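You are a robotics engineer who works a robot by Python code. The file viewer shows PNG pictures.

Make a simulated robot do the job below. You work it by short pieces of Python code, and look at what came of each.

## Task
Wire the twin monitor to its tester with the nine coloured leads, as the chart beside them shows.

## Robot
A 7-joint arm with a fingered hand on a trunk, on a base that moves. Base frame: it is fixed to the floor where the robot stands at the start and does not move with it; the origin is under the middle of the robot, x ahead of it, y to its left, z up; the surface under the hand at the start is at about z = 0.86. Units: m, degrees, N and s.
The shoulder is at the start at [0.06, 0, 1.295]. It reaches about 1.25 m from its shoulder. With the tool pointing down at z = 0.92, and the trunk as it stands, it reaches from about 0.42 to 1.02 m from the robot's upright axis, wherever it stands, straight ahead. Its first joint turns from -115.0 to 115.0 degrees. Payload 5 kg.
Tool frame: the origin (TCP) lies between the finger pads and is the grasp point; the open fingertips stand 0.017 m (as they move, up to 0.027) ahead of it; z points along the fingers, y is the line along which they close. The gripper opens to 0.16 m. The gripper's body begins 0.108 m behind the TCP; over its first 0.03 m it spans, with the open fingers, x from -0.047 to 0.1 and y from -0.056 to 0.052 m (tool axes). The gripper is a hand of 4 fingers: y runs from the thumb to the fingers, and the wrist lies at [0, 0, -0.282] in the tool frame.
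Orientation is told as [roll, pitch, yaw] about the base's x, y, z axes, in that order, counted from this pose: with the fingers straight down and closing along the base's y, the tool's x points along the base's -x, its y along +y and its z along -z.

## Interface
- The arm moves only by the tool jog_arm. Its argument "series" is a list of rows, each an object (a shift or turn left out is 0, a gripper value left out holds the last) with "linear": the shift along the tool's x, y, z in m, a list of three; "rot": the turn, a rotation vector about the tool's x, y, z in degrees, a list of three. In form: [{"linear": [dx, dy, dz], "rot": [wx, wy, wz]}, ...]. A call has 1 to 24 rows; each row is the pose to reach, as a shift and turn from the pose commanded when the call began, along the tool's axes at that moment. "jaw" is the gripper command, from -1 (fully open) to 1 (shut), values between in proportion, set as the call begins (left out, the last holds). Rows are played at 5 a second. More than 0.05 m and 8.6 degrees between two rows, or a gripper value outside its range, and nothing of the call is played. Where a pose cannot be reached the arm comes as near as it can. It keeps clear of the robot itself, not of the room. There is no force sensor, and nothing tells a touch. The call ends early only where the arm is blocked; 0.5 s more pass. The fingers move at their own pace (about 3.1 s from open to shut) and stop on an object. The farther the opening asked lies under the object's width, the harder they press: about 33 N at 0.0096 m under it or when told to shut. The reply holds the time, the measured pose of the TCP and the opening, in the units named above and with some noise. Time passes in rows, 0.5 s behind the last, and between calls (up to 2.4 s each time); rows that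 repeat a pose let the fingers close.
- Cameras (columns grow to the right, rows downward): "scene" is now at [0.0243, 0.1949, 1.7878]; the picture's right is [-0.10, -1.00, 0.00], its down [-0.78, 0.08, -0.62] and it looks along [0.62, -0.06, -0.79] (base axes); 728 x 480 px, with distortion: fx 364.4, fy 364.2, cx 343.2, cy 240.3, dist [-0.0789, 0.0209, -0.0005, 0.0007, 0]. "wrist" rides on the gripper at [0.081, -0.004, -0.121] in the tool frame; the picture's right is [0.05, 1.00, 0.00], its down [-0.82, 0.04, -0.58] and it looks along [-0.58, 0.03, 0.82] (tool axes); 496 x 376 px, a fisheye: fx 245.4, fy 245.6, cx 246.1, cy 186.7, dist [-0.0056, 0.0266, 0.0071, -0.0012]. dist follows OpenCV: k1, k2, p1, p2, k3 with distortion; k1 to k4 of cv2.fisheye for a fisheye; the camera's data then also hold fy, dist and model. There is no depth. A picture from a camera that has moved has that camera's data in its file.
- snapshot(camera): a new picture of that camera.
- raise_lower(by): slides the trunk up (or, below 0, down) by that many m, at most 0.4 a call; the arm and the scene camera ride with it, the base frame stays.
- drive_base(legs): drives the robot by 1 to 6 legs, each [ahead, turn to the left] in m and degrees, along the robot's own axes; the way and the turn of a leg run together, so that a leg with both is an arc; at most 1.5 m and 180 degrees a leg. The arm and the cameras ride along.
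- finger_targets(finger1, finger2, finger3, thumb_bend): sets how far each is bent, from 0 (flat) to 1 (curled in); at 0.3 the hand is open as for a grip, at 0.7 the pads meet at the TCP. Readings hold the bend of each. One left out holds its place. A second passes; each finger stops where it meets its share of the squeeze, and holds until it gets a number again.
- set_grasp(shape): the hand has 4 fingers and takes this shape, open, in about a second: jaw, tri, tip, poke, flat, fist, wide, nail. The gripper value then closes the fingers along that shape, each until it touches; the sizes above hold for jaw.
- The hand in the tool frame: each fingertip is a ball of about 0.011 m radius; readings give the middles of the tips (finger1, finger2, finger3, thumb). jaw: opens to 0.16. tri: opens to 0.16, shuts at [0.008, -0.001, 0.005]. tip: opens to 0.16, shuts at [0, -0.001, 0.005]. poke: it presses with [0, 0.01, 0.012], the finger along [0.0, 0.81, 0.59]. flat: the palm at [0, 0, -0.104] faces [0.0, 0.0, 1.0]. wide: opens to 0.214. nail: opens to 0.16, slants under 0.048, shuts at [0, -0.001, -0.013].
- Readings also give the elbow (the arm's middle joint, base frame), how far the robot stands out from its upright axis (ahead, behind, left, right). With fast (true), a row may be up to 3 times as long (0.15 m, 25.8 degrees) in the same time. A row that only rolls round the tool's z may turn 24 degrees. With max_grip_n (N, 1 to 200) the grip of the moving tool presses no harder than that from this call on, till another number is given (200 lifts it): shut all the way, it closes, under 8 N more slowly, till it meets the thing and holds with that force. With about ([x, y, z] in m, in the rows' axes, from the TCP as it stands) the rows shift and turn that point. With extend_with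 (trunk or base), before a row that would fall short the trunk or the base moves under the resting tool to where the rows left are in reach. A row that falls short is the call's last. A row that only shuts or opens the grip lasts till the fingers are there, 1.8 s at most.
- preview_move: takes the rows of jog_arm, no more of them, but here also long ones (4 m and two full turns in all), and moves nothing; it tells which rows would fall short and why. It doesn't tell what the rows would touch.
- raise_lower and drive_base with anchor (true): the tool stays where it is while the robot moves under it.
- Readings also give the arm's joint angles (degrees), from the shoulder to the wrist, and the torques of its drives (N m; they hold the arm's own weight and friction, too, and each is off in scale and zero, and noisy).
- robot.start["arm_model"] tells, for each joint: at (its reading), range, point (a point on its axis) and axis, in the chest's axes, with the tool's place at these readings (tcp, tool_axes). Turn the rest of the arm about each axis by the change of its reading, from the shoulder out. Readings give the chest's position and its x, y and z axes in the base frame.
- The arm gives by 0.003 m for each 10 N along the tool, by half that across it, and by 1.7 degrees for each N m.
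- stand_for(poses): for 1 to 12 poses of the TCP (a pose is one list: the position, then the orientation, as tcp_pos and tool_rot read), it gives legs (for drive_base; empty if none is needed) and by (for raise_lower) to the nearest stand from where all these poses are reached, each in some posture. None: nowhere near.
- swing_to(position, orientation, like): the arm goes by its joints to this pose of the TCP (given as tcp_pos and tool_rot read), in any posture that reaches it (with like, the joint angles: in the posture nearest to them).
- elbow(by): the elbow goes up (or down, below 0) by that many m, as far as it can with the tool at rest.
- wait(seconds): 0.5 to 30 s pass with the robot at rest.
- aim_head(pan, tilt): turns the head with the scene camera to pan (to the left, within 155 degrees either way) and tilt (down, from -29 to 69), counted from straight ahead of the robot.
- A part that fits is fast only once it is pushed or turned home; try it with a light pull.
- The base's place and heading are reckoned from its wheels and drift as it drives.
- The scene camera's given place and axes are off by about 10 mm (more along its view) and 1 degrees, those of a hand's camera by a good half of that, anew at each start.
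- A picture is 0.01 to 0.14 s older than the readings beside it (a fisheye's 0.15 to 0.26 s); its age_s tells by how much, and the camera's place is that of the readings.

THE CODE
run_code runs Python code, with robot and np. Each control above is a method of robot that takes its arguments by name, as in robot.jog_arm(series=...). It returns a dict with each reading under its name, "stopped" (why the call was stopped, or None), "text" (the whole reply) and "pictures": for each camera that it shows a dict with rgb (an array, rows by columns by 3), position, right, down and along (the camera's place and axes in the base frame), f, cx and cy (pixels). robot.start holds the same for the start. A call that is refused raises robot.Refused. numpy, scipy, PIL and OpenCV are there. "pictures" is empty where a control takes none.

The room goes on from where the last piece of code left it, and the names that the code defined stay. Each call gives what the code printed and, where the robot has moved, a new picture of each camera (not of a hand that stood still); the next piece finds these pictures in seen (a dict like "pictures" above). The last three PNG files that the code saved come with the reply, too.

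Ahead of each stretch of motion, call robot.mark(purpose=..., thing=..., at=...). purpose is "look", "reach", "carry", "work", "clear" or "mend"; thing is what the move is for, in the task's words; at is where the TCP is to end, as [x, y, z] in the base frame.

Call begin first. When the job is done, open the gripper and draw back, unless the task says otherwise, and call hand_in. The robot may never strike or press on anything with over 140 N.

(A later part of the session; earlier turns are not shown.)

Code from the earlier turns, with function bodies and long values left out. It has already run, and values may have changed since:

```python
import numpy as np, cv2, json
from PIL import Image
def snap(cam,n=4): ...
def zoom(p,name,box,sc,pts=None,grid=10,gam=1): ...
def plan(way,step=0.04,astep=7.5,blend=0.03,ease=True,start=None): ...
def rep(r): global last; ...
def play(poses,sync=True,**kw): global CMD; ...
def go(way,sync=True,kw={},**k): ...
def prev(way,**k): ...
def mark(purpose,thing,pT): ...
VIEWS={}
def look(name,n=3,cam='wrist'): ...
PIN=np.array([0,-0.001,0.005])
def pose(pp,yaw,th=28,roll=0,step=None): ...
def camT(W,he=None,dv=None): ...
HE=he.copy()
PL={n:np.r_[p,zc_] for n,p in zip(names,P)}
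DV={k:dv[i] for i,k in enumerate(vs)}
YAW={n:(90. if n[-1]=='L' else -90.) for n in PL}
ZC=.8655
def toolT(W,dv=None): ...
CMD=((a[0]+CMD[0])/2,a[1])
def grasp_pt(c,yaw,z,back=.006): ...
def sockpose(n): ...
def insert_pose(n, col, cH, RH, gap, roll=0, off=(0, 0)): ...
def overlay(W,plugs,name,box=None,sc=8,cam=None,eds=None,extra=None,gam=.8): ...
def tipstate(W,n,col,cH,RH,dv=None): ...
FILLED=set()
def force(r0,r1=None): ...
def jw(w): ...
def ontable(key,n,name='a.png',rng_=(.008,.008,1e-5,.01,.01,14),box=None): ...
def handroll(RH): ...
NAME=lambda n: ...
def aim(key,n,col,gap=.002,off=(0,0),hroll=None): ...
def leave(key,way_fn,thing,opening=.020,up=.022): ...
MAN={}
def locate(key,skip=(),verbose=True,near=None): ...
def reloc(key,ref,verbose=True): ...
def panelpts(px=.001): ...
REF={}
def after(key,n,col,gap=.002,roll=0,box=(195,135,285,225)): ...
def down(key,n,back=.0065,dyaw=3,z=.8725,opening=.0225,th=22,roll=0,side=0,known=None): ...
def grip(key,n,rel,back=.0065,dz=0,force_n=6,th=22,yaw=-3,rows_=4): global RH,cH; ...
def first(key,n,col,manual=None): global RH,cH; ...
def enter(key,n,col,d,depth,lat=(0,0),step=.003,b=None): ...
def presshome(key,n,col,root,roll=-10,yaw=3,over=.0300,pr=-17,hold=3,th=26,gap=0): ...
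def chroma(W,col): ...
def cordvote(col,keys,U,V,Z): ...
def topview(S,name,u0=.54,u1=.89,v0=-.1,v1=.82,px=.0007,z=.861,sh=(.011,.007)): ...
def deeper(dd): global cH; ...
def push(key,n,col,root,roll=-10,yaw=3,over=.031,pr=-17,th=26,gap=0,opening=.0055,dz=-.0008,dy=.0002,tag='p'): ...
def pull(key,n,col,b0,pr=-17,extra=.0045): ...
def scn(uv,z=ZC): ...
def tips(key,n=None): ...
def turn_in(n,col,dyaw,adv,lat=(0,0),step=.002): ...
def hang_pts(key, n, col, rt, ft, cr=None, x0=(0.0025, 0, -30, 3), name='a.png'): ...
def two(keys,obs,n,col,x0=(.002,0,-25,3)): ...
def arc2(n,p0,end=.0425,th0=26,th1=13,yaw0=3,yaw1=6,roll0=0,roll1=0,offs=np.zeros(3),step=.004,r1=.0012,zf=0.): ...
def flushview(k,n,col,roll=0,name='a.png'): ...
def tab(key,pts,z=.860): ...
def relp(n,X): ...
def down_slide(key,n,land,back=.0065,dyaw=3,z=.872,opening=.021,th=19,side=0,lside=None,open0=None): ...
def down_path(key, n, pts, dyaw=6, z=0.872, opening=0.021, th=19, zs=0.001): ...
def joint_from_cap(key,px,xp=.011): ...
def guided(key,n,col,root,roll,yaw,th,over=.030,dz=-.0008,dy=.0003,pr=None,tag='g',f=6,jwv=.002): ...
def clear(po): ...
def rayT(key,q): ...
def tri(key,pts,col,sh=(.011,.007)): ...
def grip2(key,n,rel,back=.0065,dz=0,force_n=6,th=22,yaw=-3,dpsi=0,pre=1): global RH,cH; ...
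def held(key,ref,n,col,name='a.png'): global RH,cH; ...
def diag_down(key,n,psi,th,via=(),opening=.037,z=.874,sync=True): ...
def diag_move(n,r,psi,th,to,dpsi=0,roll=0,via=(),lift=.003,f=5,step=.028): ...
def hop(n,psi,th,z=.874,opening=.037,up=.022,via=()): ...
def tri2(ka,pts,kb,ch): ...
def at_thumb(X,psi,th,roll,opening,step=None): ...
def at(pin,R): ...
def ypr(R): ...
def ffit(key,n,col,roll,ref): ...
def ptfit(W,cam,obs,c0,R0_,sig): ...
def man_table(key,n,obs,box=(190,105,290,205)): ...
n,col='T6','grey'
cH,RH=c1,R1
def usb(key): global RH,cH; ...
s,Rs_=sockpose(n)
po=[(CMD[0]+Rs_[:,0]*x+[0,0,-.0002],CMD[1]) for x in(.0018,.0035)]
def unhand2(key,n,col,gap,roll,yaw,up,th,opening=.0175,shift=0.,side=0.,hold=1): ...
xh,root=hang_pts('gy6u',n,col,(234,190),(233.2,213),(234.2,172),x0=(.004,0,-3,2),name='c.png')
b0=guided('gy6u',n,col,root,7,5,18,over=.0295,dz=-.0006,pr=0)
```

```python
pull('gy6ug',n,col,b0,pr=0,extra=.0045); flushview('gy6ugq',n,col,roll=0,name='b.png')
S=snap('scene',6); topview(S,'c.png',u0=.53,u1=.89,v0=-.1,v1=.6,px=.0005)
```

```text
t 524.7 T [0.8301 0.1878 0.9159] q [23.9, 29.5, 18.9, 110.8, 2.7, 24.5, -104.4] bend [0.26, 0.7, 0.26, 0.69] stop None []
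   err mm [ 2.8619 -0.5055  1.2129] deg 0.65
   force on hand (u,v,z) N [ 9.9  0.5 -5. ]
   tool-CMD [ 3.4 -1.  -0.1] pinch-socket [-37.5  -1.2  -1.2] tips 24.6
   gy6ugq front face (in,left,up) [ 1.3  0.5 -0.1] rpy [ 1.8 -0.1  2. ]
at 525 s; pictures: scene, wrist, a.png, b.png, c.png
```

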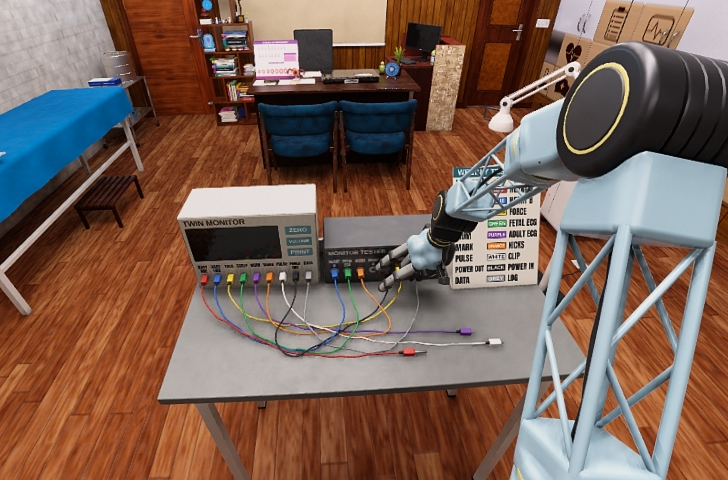

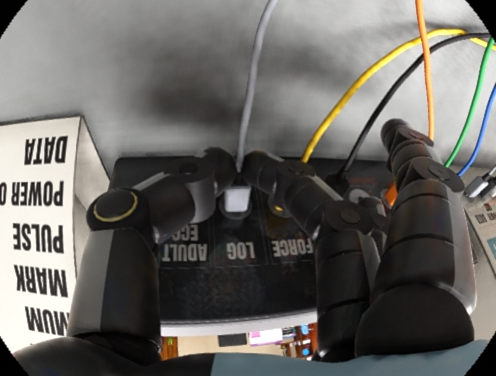

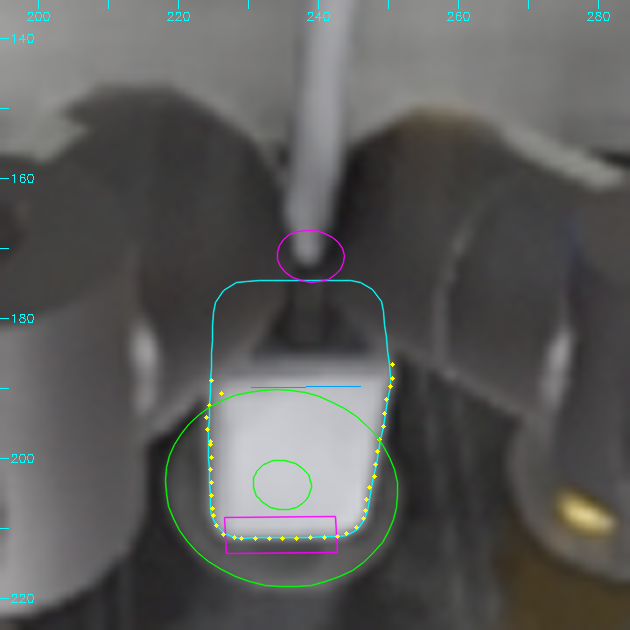

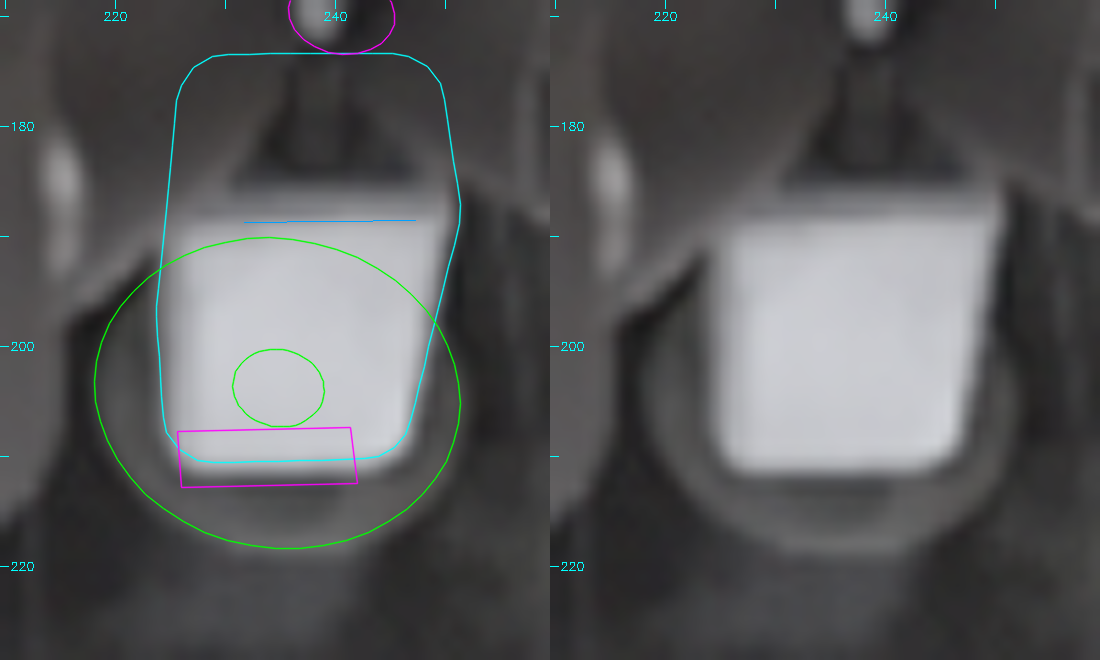

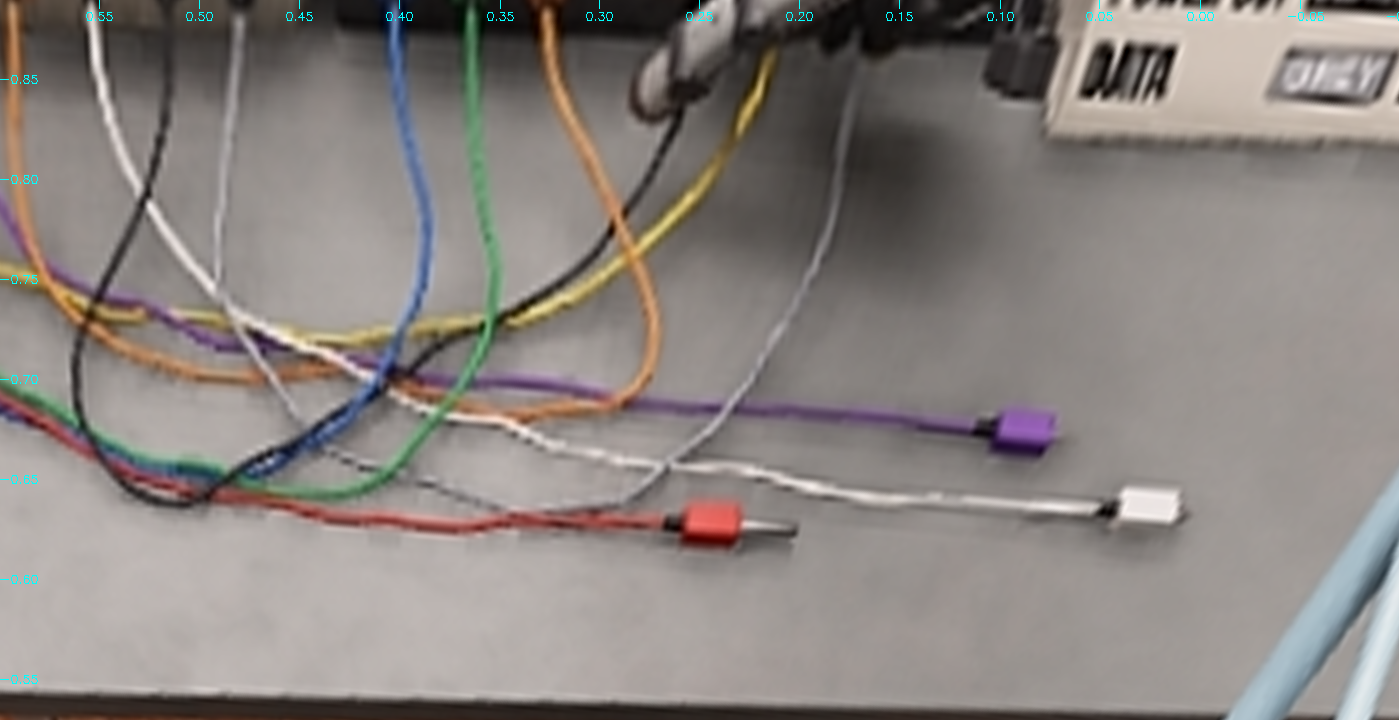

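```python
FILLED.add('T6'); PL['purpleR']=np.array([.672,.087,ZC]); YAW['purpleR']=-94
g=grasp_pt(PL['purpleR'],-94,.8915,.0085)
WAY=[pose([.785,.170,.948],-6,17,6),pose([.715,.125,.942],-45,16,2),pose([.676,.100,.917],-82,16,0,step=.03),pose(g,-87,16,0,step=.015)]
w=[(CMD[0]+[0,0,.022],CMD[1],.012)]+WAY; clear(plan(w)); prev(w)
leave('gy6ugq',WAY,NAME('purpleR'),opening=.020)
W=look('pr1'); DV['pr1']=np.zeros(6); ontable('pr1','purpleR',rng_=(.008,.008,1e-5,.01,.01,10)); tips('pr1')
```

```text
panel clearance mm [17 18 23 33 36 34 34 35 37 38 39 41 45 51 56 58 26] 
lowest [0.9   0.91  0.922 0.931 0.934 0.933 0.932 0.931 0.93  0.927 0.923 0.918 0.912 0.907 0.897 0.884 0.88 ]
17 rows
every row is in reach
fingertips at the last pose, as now bent (base frame): [[0.748, -0.214, 0.884], [0.658, -0.209, 0.891], [0.726, -0.267, 0.901], [0.637, -0.199, 0.894]]
18 rows
t 528.7 T [0.6735 0.0962 0.8969] q [-15.1, 25.3, -26.3, 122.7, -9.8, 31.3, -3.0] bend [0.01, 0.65, 0.01, 0.65] stop None []
   err mm [-0.034  -0.6921  0.5937] deg 0.36
fit purple n 57 res 0.16 d mm [ 0.9 -0.2 -0.9] deg [ 1.5 -0.2 -2.4] tip sd [0.4 0.2 0.5]
   purpleR [0.6714 0.087  0.864 ] -95.7 pinch [0.6733 0.0967 0.8924] tool-CMD [0.7 1.3 0.9] 0.31
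tips T [[0.7953, 0.1375, 0.9023], [0.6957, 0.0972, 0.8908], [0.8001, 0.0802, 0.9198], [0.6518, 0.0952, 0.8927]] hand ypr [  0.3 -46.2 -87.2]
at 529 s; pictures: scene, wrist, a.png
```

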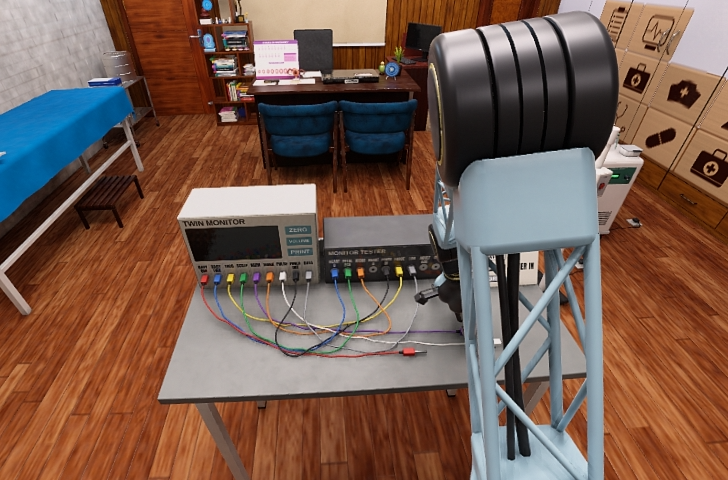

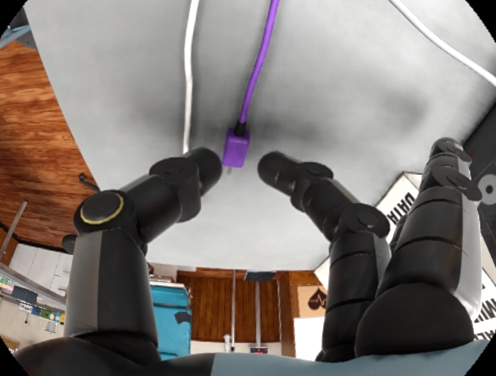

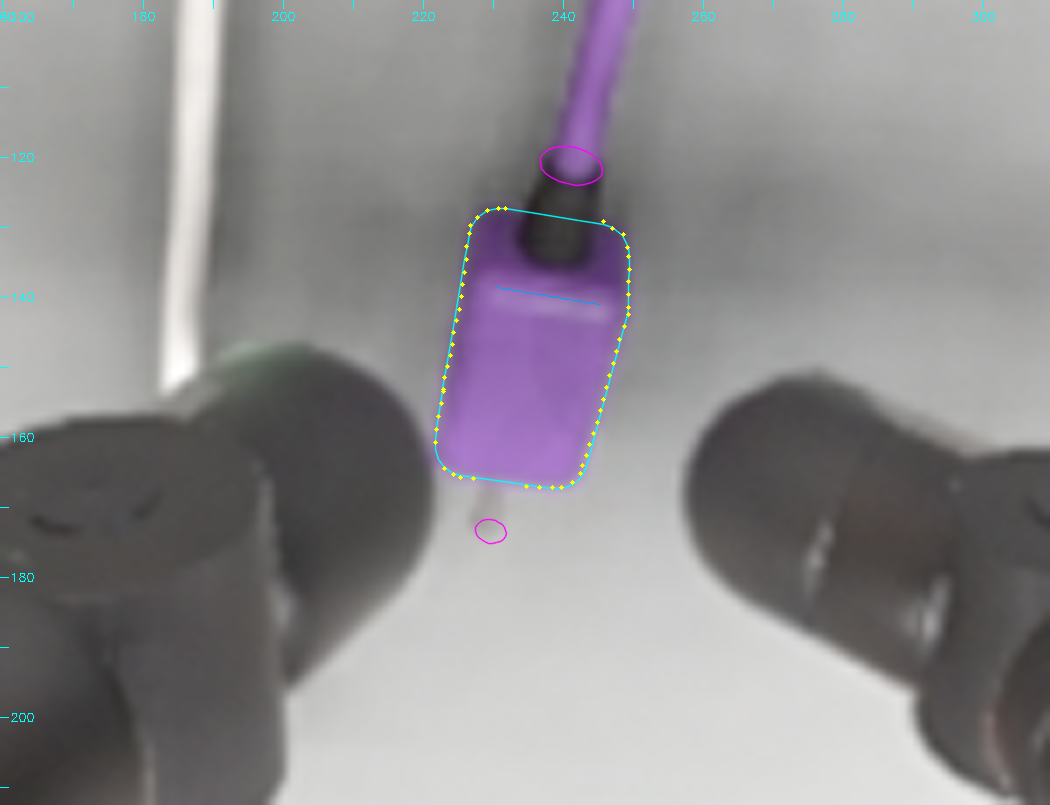

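```python
X=tab('pr1',[(187.5,110),(186.5,130),(185,150)],z=.860); print(relp('purpleR',X))
rel=down('pr1','purpleR',back=.009,dyaw=7.5,z=.872,opening=.0215,th=16,roll=1)
```

```text
[[-24.3 -35.3  -4. ]
 [ -7.3 -35.5  -4. ]
 [ 12.3 -36.3  -4. ]]
t 530.2 T [0.6714 0.0963 0.8802] q [-14.2, 26.9, -25.6, 123.1, -8.7, 29.2, -2.8] bend [0.01, 0.64, 0.01, 0.64] stop None []
   err mm [-1.7687 -1.0421  3.377 ] deg 0.66
   force on hand (u,v,z) N [-2.  -0.8  9.6]
fit purple n 58 res 0.24 d mm [ 1.  -0.2 -0.8] deg [ 1.8 -0.7 -1.7] tip sd [0.5 0.2 0.5]
   purpleR [0.6711 0.084  0.8641] -96.0 pinch [0.6715 0.0944 0.8744] tool-CMD [-0.8 -1.6  2.4] 0.65
   plug from pinch (fwd,left,up) [ 10.4   0.7 -10.3] bend [0.01, 0.64, 0.01, 0.64]
at 530 s; pictures: scene, wrist, a.png
```

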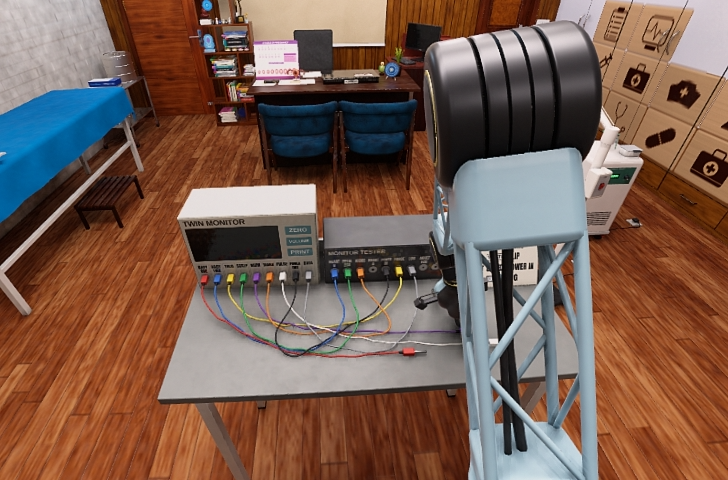

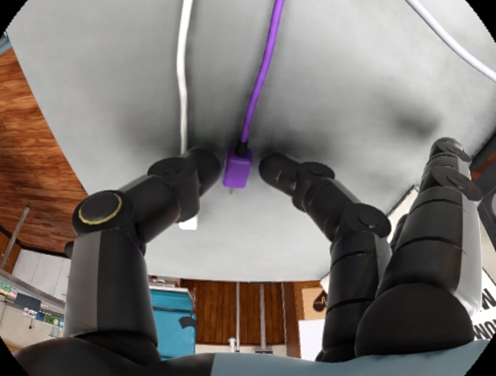

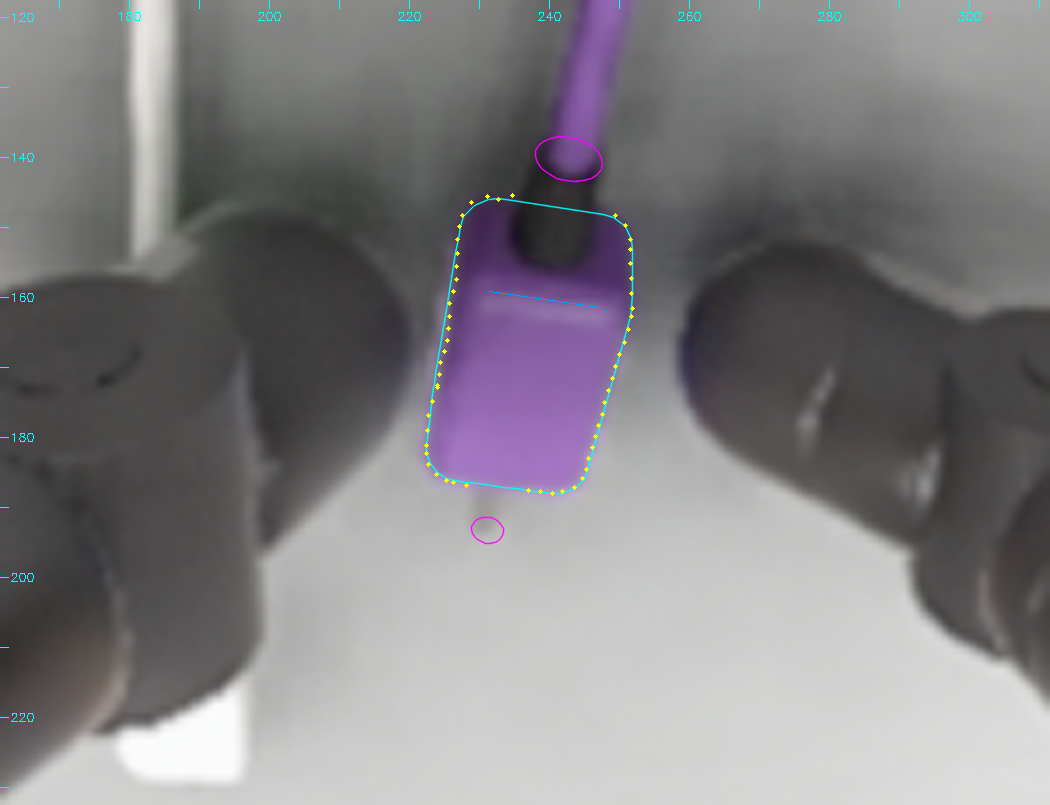

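```python
grip2('pr2','purpleR',rel,back=.0096,dz=0.0002,th=16,yaw=-7.5); print(last['fingertips'])
TH=16; n,col='T7','purple'
tgt=insert_pose(n,col,cH,RH,.006,roll=8+handroll(RH)); print(tgt[0]+tgt[1]@PIN,ypr(tgt[1]))
way=[(CMD[0]+[0,0,.010],CMD[1],.005),pose([.678,.100,.912],-82,16,3,step=.015),pose([.720,.118,.938],-45,16,7),pose([.785,.142,.930],-2,16,8),(tgt[0]+[-.012,-.001,.002],tgt[1],.018),(tgt[0],tgt[1],.008)]
clear(plan(way)); prev(way)
```

```text
t 531.5 T [0.6738 0.0958 0.8809] q [-14.0, 27.0, -25.5, 122.9, -8.6, 29.4, -3.0] bend [0.09, 0.68, 0.1, 0.65] stop None []
   err mm [-0.0347 -0.7478  3.877 ] deg 0.66
   force on hand (u,v,z) N [-1.9  0.4 -1. ]
fit purple n 30 res 0.08 d mm [-2.1  0.8  0.6] deg [ 1.1 -0.3 -0.2] tip sd [0.8 0.4 0.5]
  centre from pinch (plug axes) mm [ 6.9  1.6 -7.8] rpy in hand [  3.  -14.2  -7.9] tip dist 33.6
[[0.0297, 0.1156, -0.0076], [-0.0008, 0.0132, 0.0064], [-0.0298, 0.1165, -0.0081], [0.0001, -0.0204, 0.0042]]
[0.8279 0.152  0.9189] [ 7.3 17.1  9.9]
panel clearance mm [24 24 25 57 53 46 41 37 36 35 35 35 36 39 42 43 38 22 14 12] 
lowest [0.862 0.866 0.874 0.887 0.899 0.905 0.91  0.915 0.92  0.923 0.923 0.921 0.92  0.919 0.917 0.914 0.91  0.906 0.905 0.904]
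20 rows
every row is in reach
fingertips at the last pose, as now bent (base frame): [[0.817, -0.102, 0.942], [0.817, -0.207, 0.921], [0.87, -0.123, 0.96], [0.805, -0.239, 0.917]]
at 531 s; pictures: scene, wrist, a.png
```

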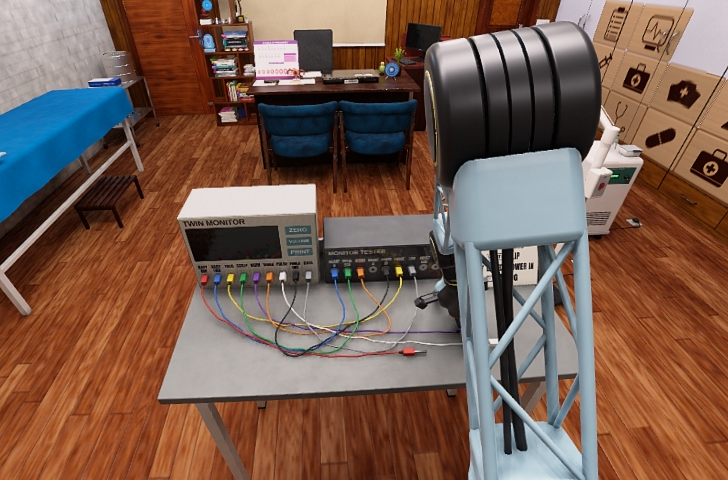

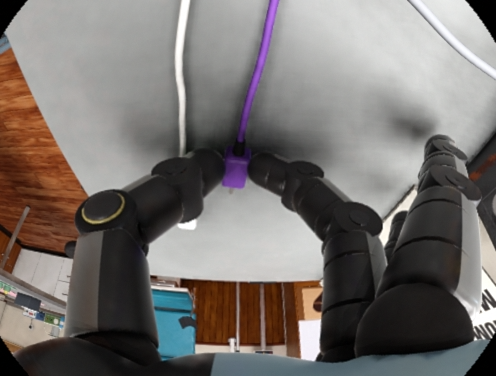

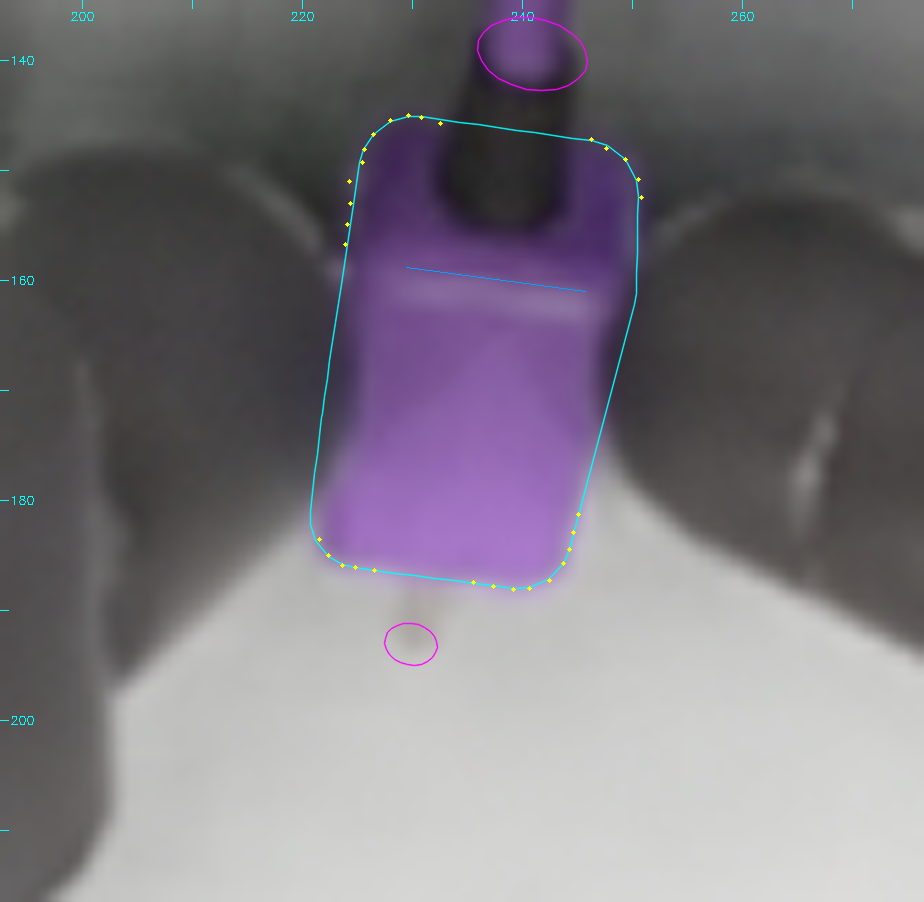

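```python
b=last; mark('carry','purple lead, tester plug',way[-1][0]); go(way,sync=False); force(b)
d,e=first('pr3',n,col); tips('pr3',n)
```

```text
t 536.0 T [0.8261 0.1491 0.9248] q [33.7, 31.5, 25.7, 107.8, 3.2, 30.4, -110.9] bend [0.14, 0.68, 0.16, 0.65] stop None []
   err mm [-0.2949 -2.8753  0.9706] deg 0.22
   force on hand (u,v,z) N [  3.4  -3.8 -10.1]
locate ['T3'] dv [-0.3  0.2 -0.1  0.1  0.8  1.5] res px 0.03
fit purple n 36 res 0.15 d mm [ 0.3 -0.1 -0. ] deg [-0.1 -3.5 -0.8] tip sd [0.7 0.4 0.5]
  centre from pinch (plug axes) mm [ 7.4  1.  -9. ] rpy in hand [  3.1 -18.1  -7.4] tip dist 36.2
tip - socket (in,left,up) mm [-5.5 -1.2  1.8] roll,pitch,yaw [11.3 -3.7  0. ] body gap 19.5
   tool-CMD [ 0.2 -2.1 -0.2]
tips T [[0.7832, 0.2533, 0.9357], [0.8258, 0.1665, 0.9207], [0.8415, 0.2578, 0.9538], [0.8304, 0.1307, 0.9173]] hand ypr [ 14.3 -45.8  -3. ]
ball surface to panel mm [76.2 32.7 17.9 27.8]
at 536 s; pictures: scene, wrist, a.png
```

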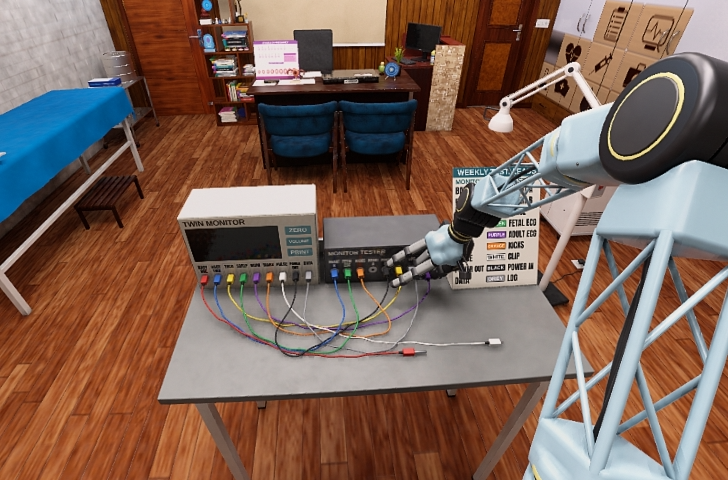

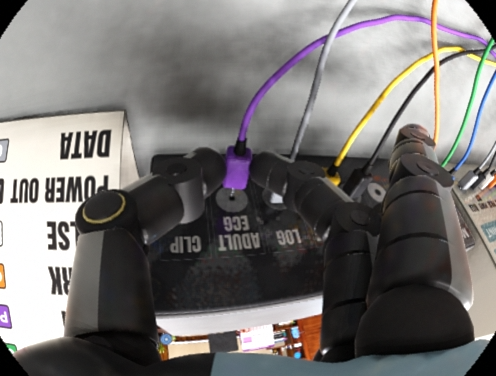

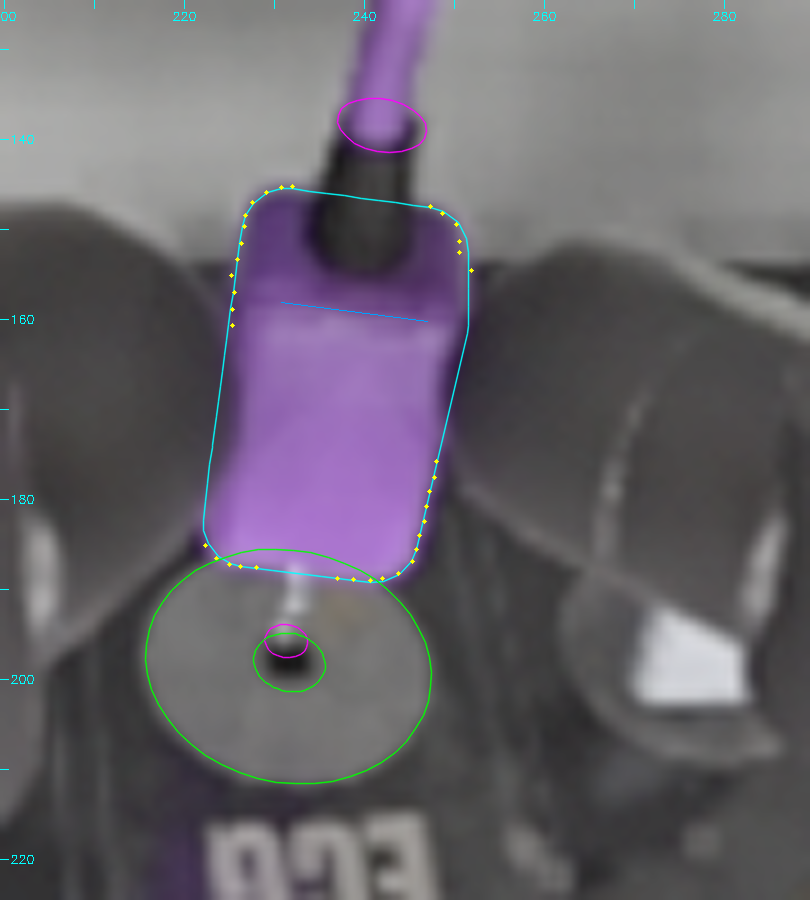

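```python
MAN['pr3']={'T7':(231.5,198.1)}; locate('pr3'); tipstate(VIEWS['pr3'],n,col,cH,RH,DV['pr3'])
aim('pr3',n,col,gap=.0018,off=(0,.0004)); d,e=held('pr4','pr3',n,col); tips('pr4',n); print(ypr(CMD[1]))
```

```text
locate ['T7', 'T3'] dv [-0.2  0.3 -0.1  0.2  0.8  1.4] res px 0.02
tip - socket (in,left,up) mm [-5.4 -1.1  1.7] roll,pitch,yaw [11.3 -3.7  0. ] body gap 19.4
t 536.9 T [0.8315 0.1505 0.9263] q [31.4, 32.6, 23.9, 104.5, 1.8, 35.5, -108.5] bend [0.13, 0.68, 0.14, 0.65] stop None []
   err mm [ 0.456  -0.4642  1.6279] deg 0.32
   force on hand (u,v,z) N [ 0.8  0.2 -2.8]
reloc pr4 on pr3 n 2500 corr 0.68 dv [-1.1 -1.2  0.4 -1.1  2.1  1.9]
fit purple n 38 res 0.13 d mm [ 0.2  0.  -0.1] deg [-0.  -0.5  0.4] tip sd [0.4 0.3 0.4]
  centre from pinch (plug axes) mm [ 7.5  1.  -9.1] rpy in hand [  3.  -18.7  -7.1] tip dist 36.2
tip - socket (in,left,up) mm [-1.9 -1.2  0.1] roll,pitch,yaw [11.  -0.7  0.2] body gap 15.9
   tool-CMD [-0.3 -1.3 -0.5]
   hole px 232.8 197.5 tip px [231.5 196.1]
tips T [[0.7887, 0.2548, 0.9401], [0.8298, 0.1664, 0.9213], [0.8464, 0.2595, 0.954], [0.8341, 0.1305, 0.9177]] hand ypr [ 13.8 -42.2  -2.8]
ball surface to panel mm [70.7 28.8 13.1 24.1]
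[ 6.6 13.  10.4]
at 537 s; pictures: scene, wrist, a.png
```

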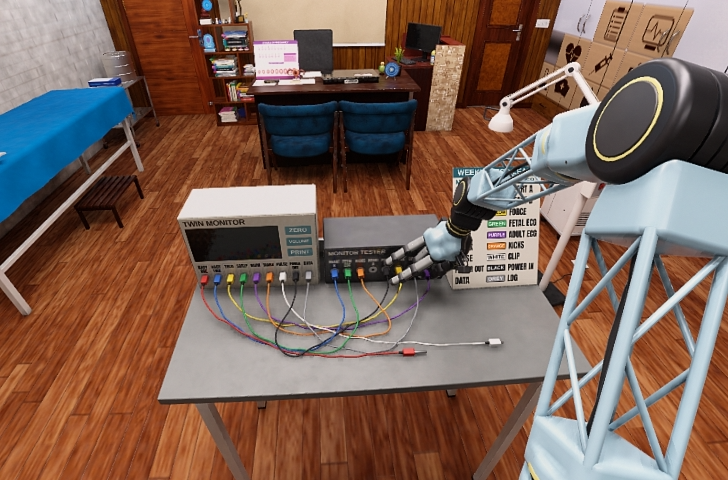

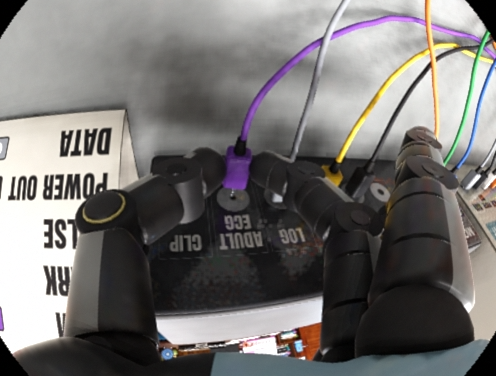

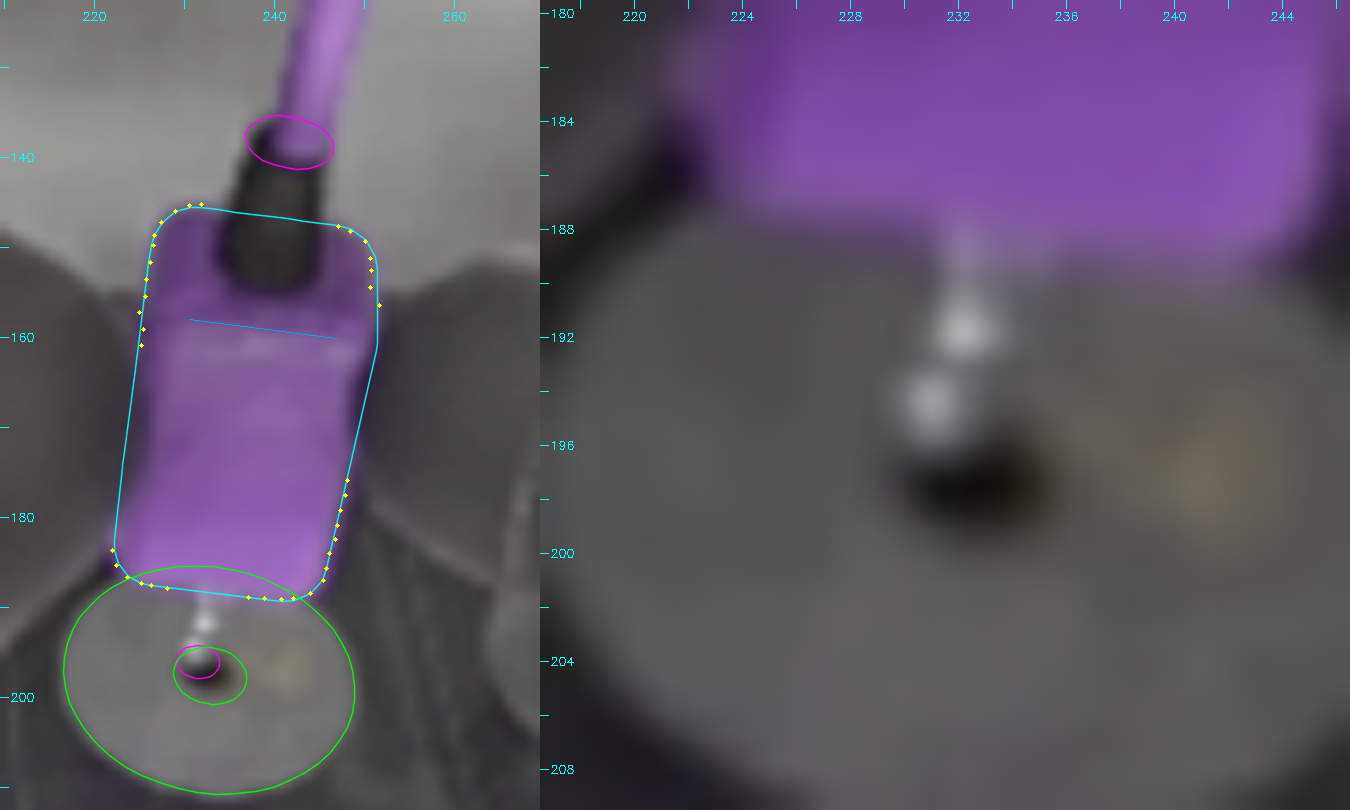

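```python
b0,d,e=enter('pr5',n,col,d,.0005,lat=(.0014,0)); tips('pr5',n)
```

```text
t 537.8 T [0.832  0.1512 0.9264] q [31.2, 32.7, 23.8, 104.3, 1.7, 35.6, -108.2] bend [0.13, 0.68, 0.14, 0.65] stop None []
   err mm [-1.4324 -1.1361  1.7279] deg 0.46
   force on hand (u,v,z) N [ 0.7 -0.9 -0.6]
reloc pr5 on pr3 n 2500 corr 0.64 dv [-0.1 -0.4 -0.6 -2.4  2.3 -0.2]
fit purple n 38 res 0.16 d mm [ 0.   0.  -0.1] deg [-0.3  0.1  0.1] tip sd [0.4 0.3 0.4]
  centre from pinch (plug axes) mm [ 7.5  1.  -9.2] rpy in hand [  2.7 -18.6  -7. ] tip dist 36.2
tip - socket (in,left,up) mm [-0.3  1.8 -0.4] roll,pitch,yaw [10.7 -0.7  0.3] body gap 14.3
   tool-CMD [-1.1  0.3 -1. ]
   hole px 229.2 196.7 tip px [231.6 196. ]
tips T [[0.7903, 0.2577, 0.9395], [0.8315, 0.1693, 0.9208], [0.848, 0.2624, 0.9535], [0.8358, 0.1334, 0.9172]] hand ypr [ 13.8 -42.3  -2.8]
ball surface to panel mm [69.1 27.1 11.5 22.5]
at 538 s; pictures: scene, wrist, a.png
```

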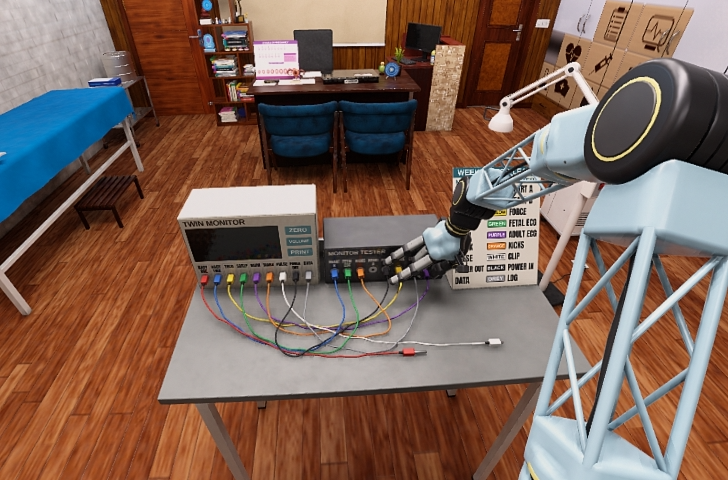

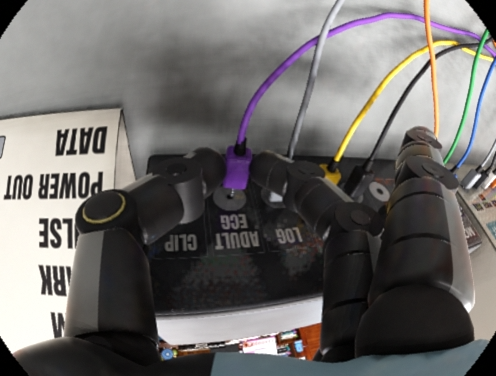

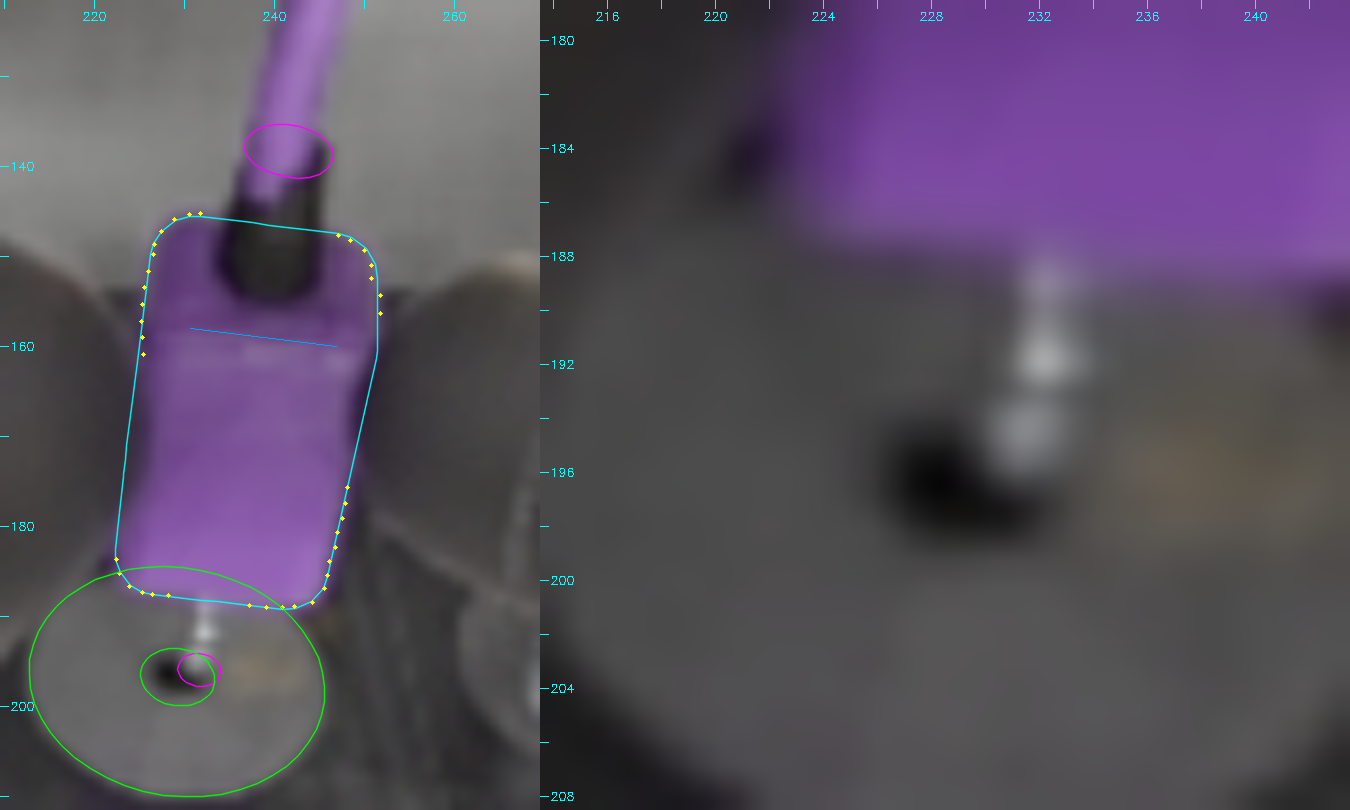

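```python
s,Rs_=sockpose(n); l=Rs_@np.array([0,-.0013,.0003])
po=[(CMD[0]+l,CMD[1]),(CMD[0]+l+Rs_[:,0]*.001,CMD[1])]
mark('carry','purple lead, tester plug',po[-1][0]); play(po,sync=False); force(b0); d,e=held('pr6','pr3',n,col)
```

```text
t 538.4 T [0.8344 0.1525 0.9244] q [31.1, 32.8, 23.8, 104.1, 1.7, 35.7, -108.2] bend [0.13, 0.68, 0.14, 0.65] stop None []
   err mm [-0.0263  1.4258 -0.5721] deg 0.39
   force on hand (u,v,z) N [ 1.   0.7 -2.2]
reloc pr6 on pr3 n 2500 corr 0.63 dv [-2.2 -0.5  0.7 -0.6  1.1  1.7]
fit purple n 38 res 0.12 d mm [ 0.1  0.  -0.1] deg [ 0.1 -0.4 -0.1] tip sd [0.4 0.3 0.4]
  centre from pinch (plug axes) mm [ 7.6  1.1 -9.3] rpy in hand [  2.8 -18.9  -7.1] tip dist 36.2
tip - socket (in,left,up) mm [0.1 0.8 0.3] roll,pitch,yaw [10.8 -0.9  0.2] body gap 13.9
   tool-CMD [-1.9  0.6 -0.6]
   hole px 230.4 195.8 tip px [231.6 196.1]
at 538 s; pictures: scene, wrist, a.png
```

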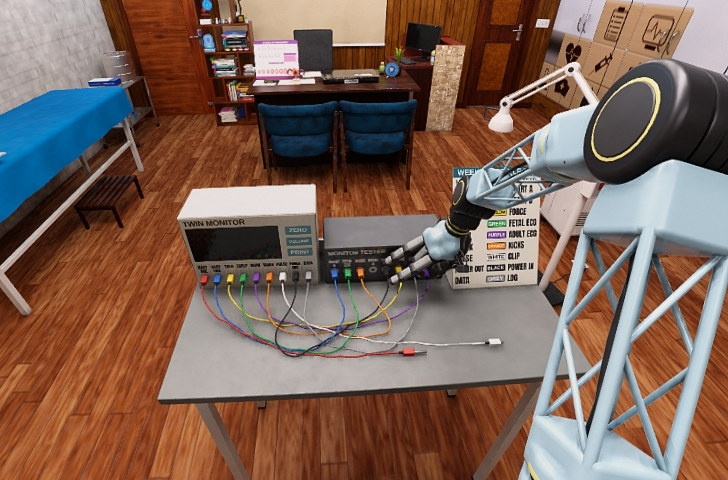

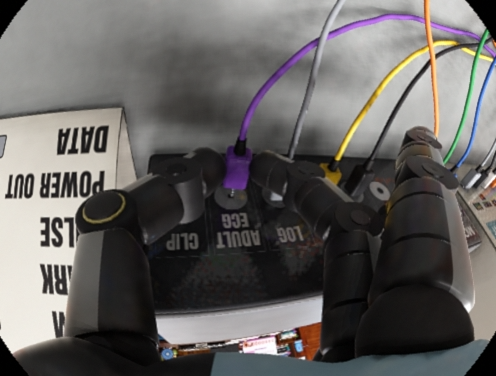

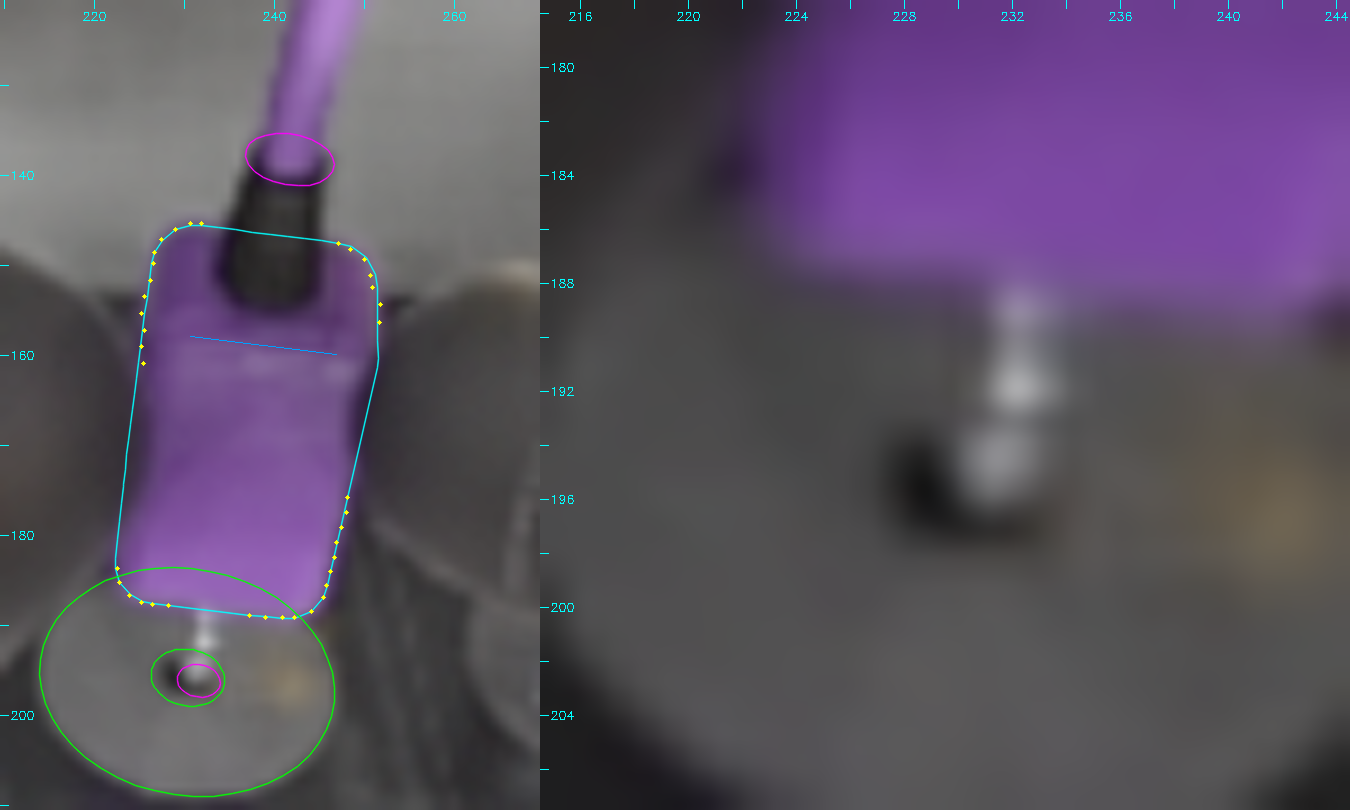

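```python
l=Rs_@np.array([0,-.0008,0]); po=[(CMD[0]+l+Rs_[:,0]*x,CMD[1]) for x in(.0003,.002,.004)]
mark('carry','purple lead, tester plug',po[-1][0]); play(po,sync=False); force(b0); d,e=held('pr7','pr3',n,col); tips('pr7',n)
```

```text
t 539.4 T [0.8372 0.1506 0.9239] q [31.0, 33.2, 23.7, 103.5, 1.5, 36.0, -108.2] bend [0.13, 0.68, 0.14, 0.65] stop None []
   err mm [-1.2359  0.3773 -1.0721] deg 0.32
   force on hand (u,v,z) N [-1.7  0.8 -1. ]
reloc pr7 on pr3 n 2500 corr 0.65 dv [-0.6 -0.3  0.  -2.5  2.7  1.8]
fit purple n 37 res 0.08 d mm [-0.6  0.2  0.3] deg [0.1 0.1 1.1] tip sd [0.4 0.3 0.4]
  centre from pinch (plug axes) mm [ 7.   1.1 -9. ] rpy in hand [  2.5 -18.9  -5.9] tip dist 36.2
tip - socket (in,left,up) mm [3.6 0.2 0.5] roll,pitch,yaw [10.8 -1.   1.2] body gap 10.4
   tool-CMD [-1.7  0.1 -0.8]
   hole px 232.9 192.3 tip px [232.6 196. ]
tips T [[0.7947, 0.2554, 0.94], [0.8358, 0.167, 0.9212], [0.8523, 0.2601, 0.9539], [0.8402, 0.1311, 0.9177]] hand ypr [ 13.7 -42.2  -2.7]
ball surface to panel mm [64.7 22.7  7.1 18.1]
at 539 s; pictures: scene, wrist, a.png
```

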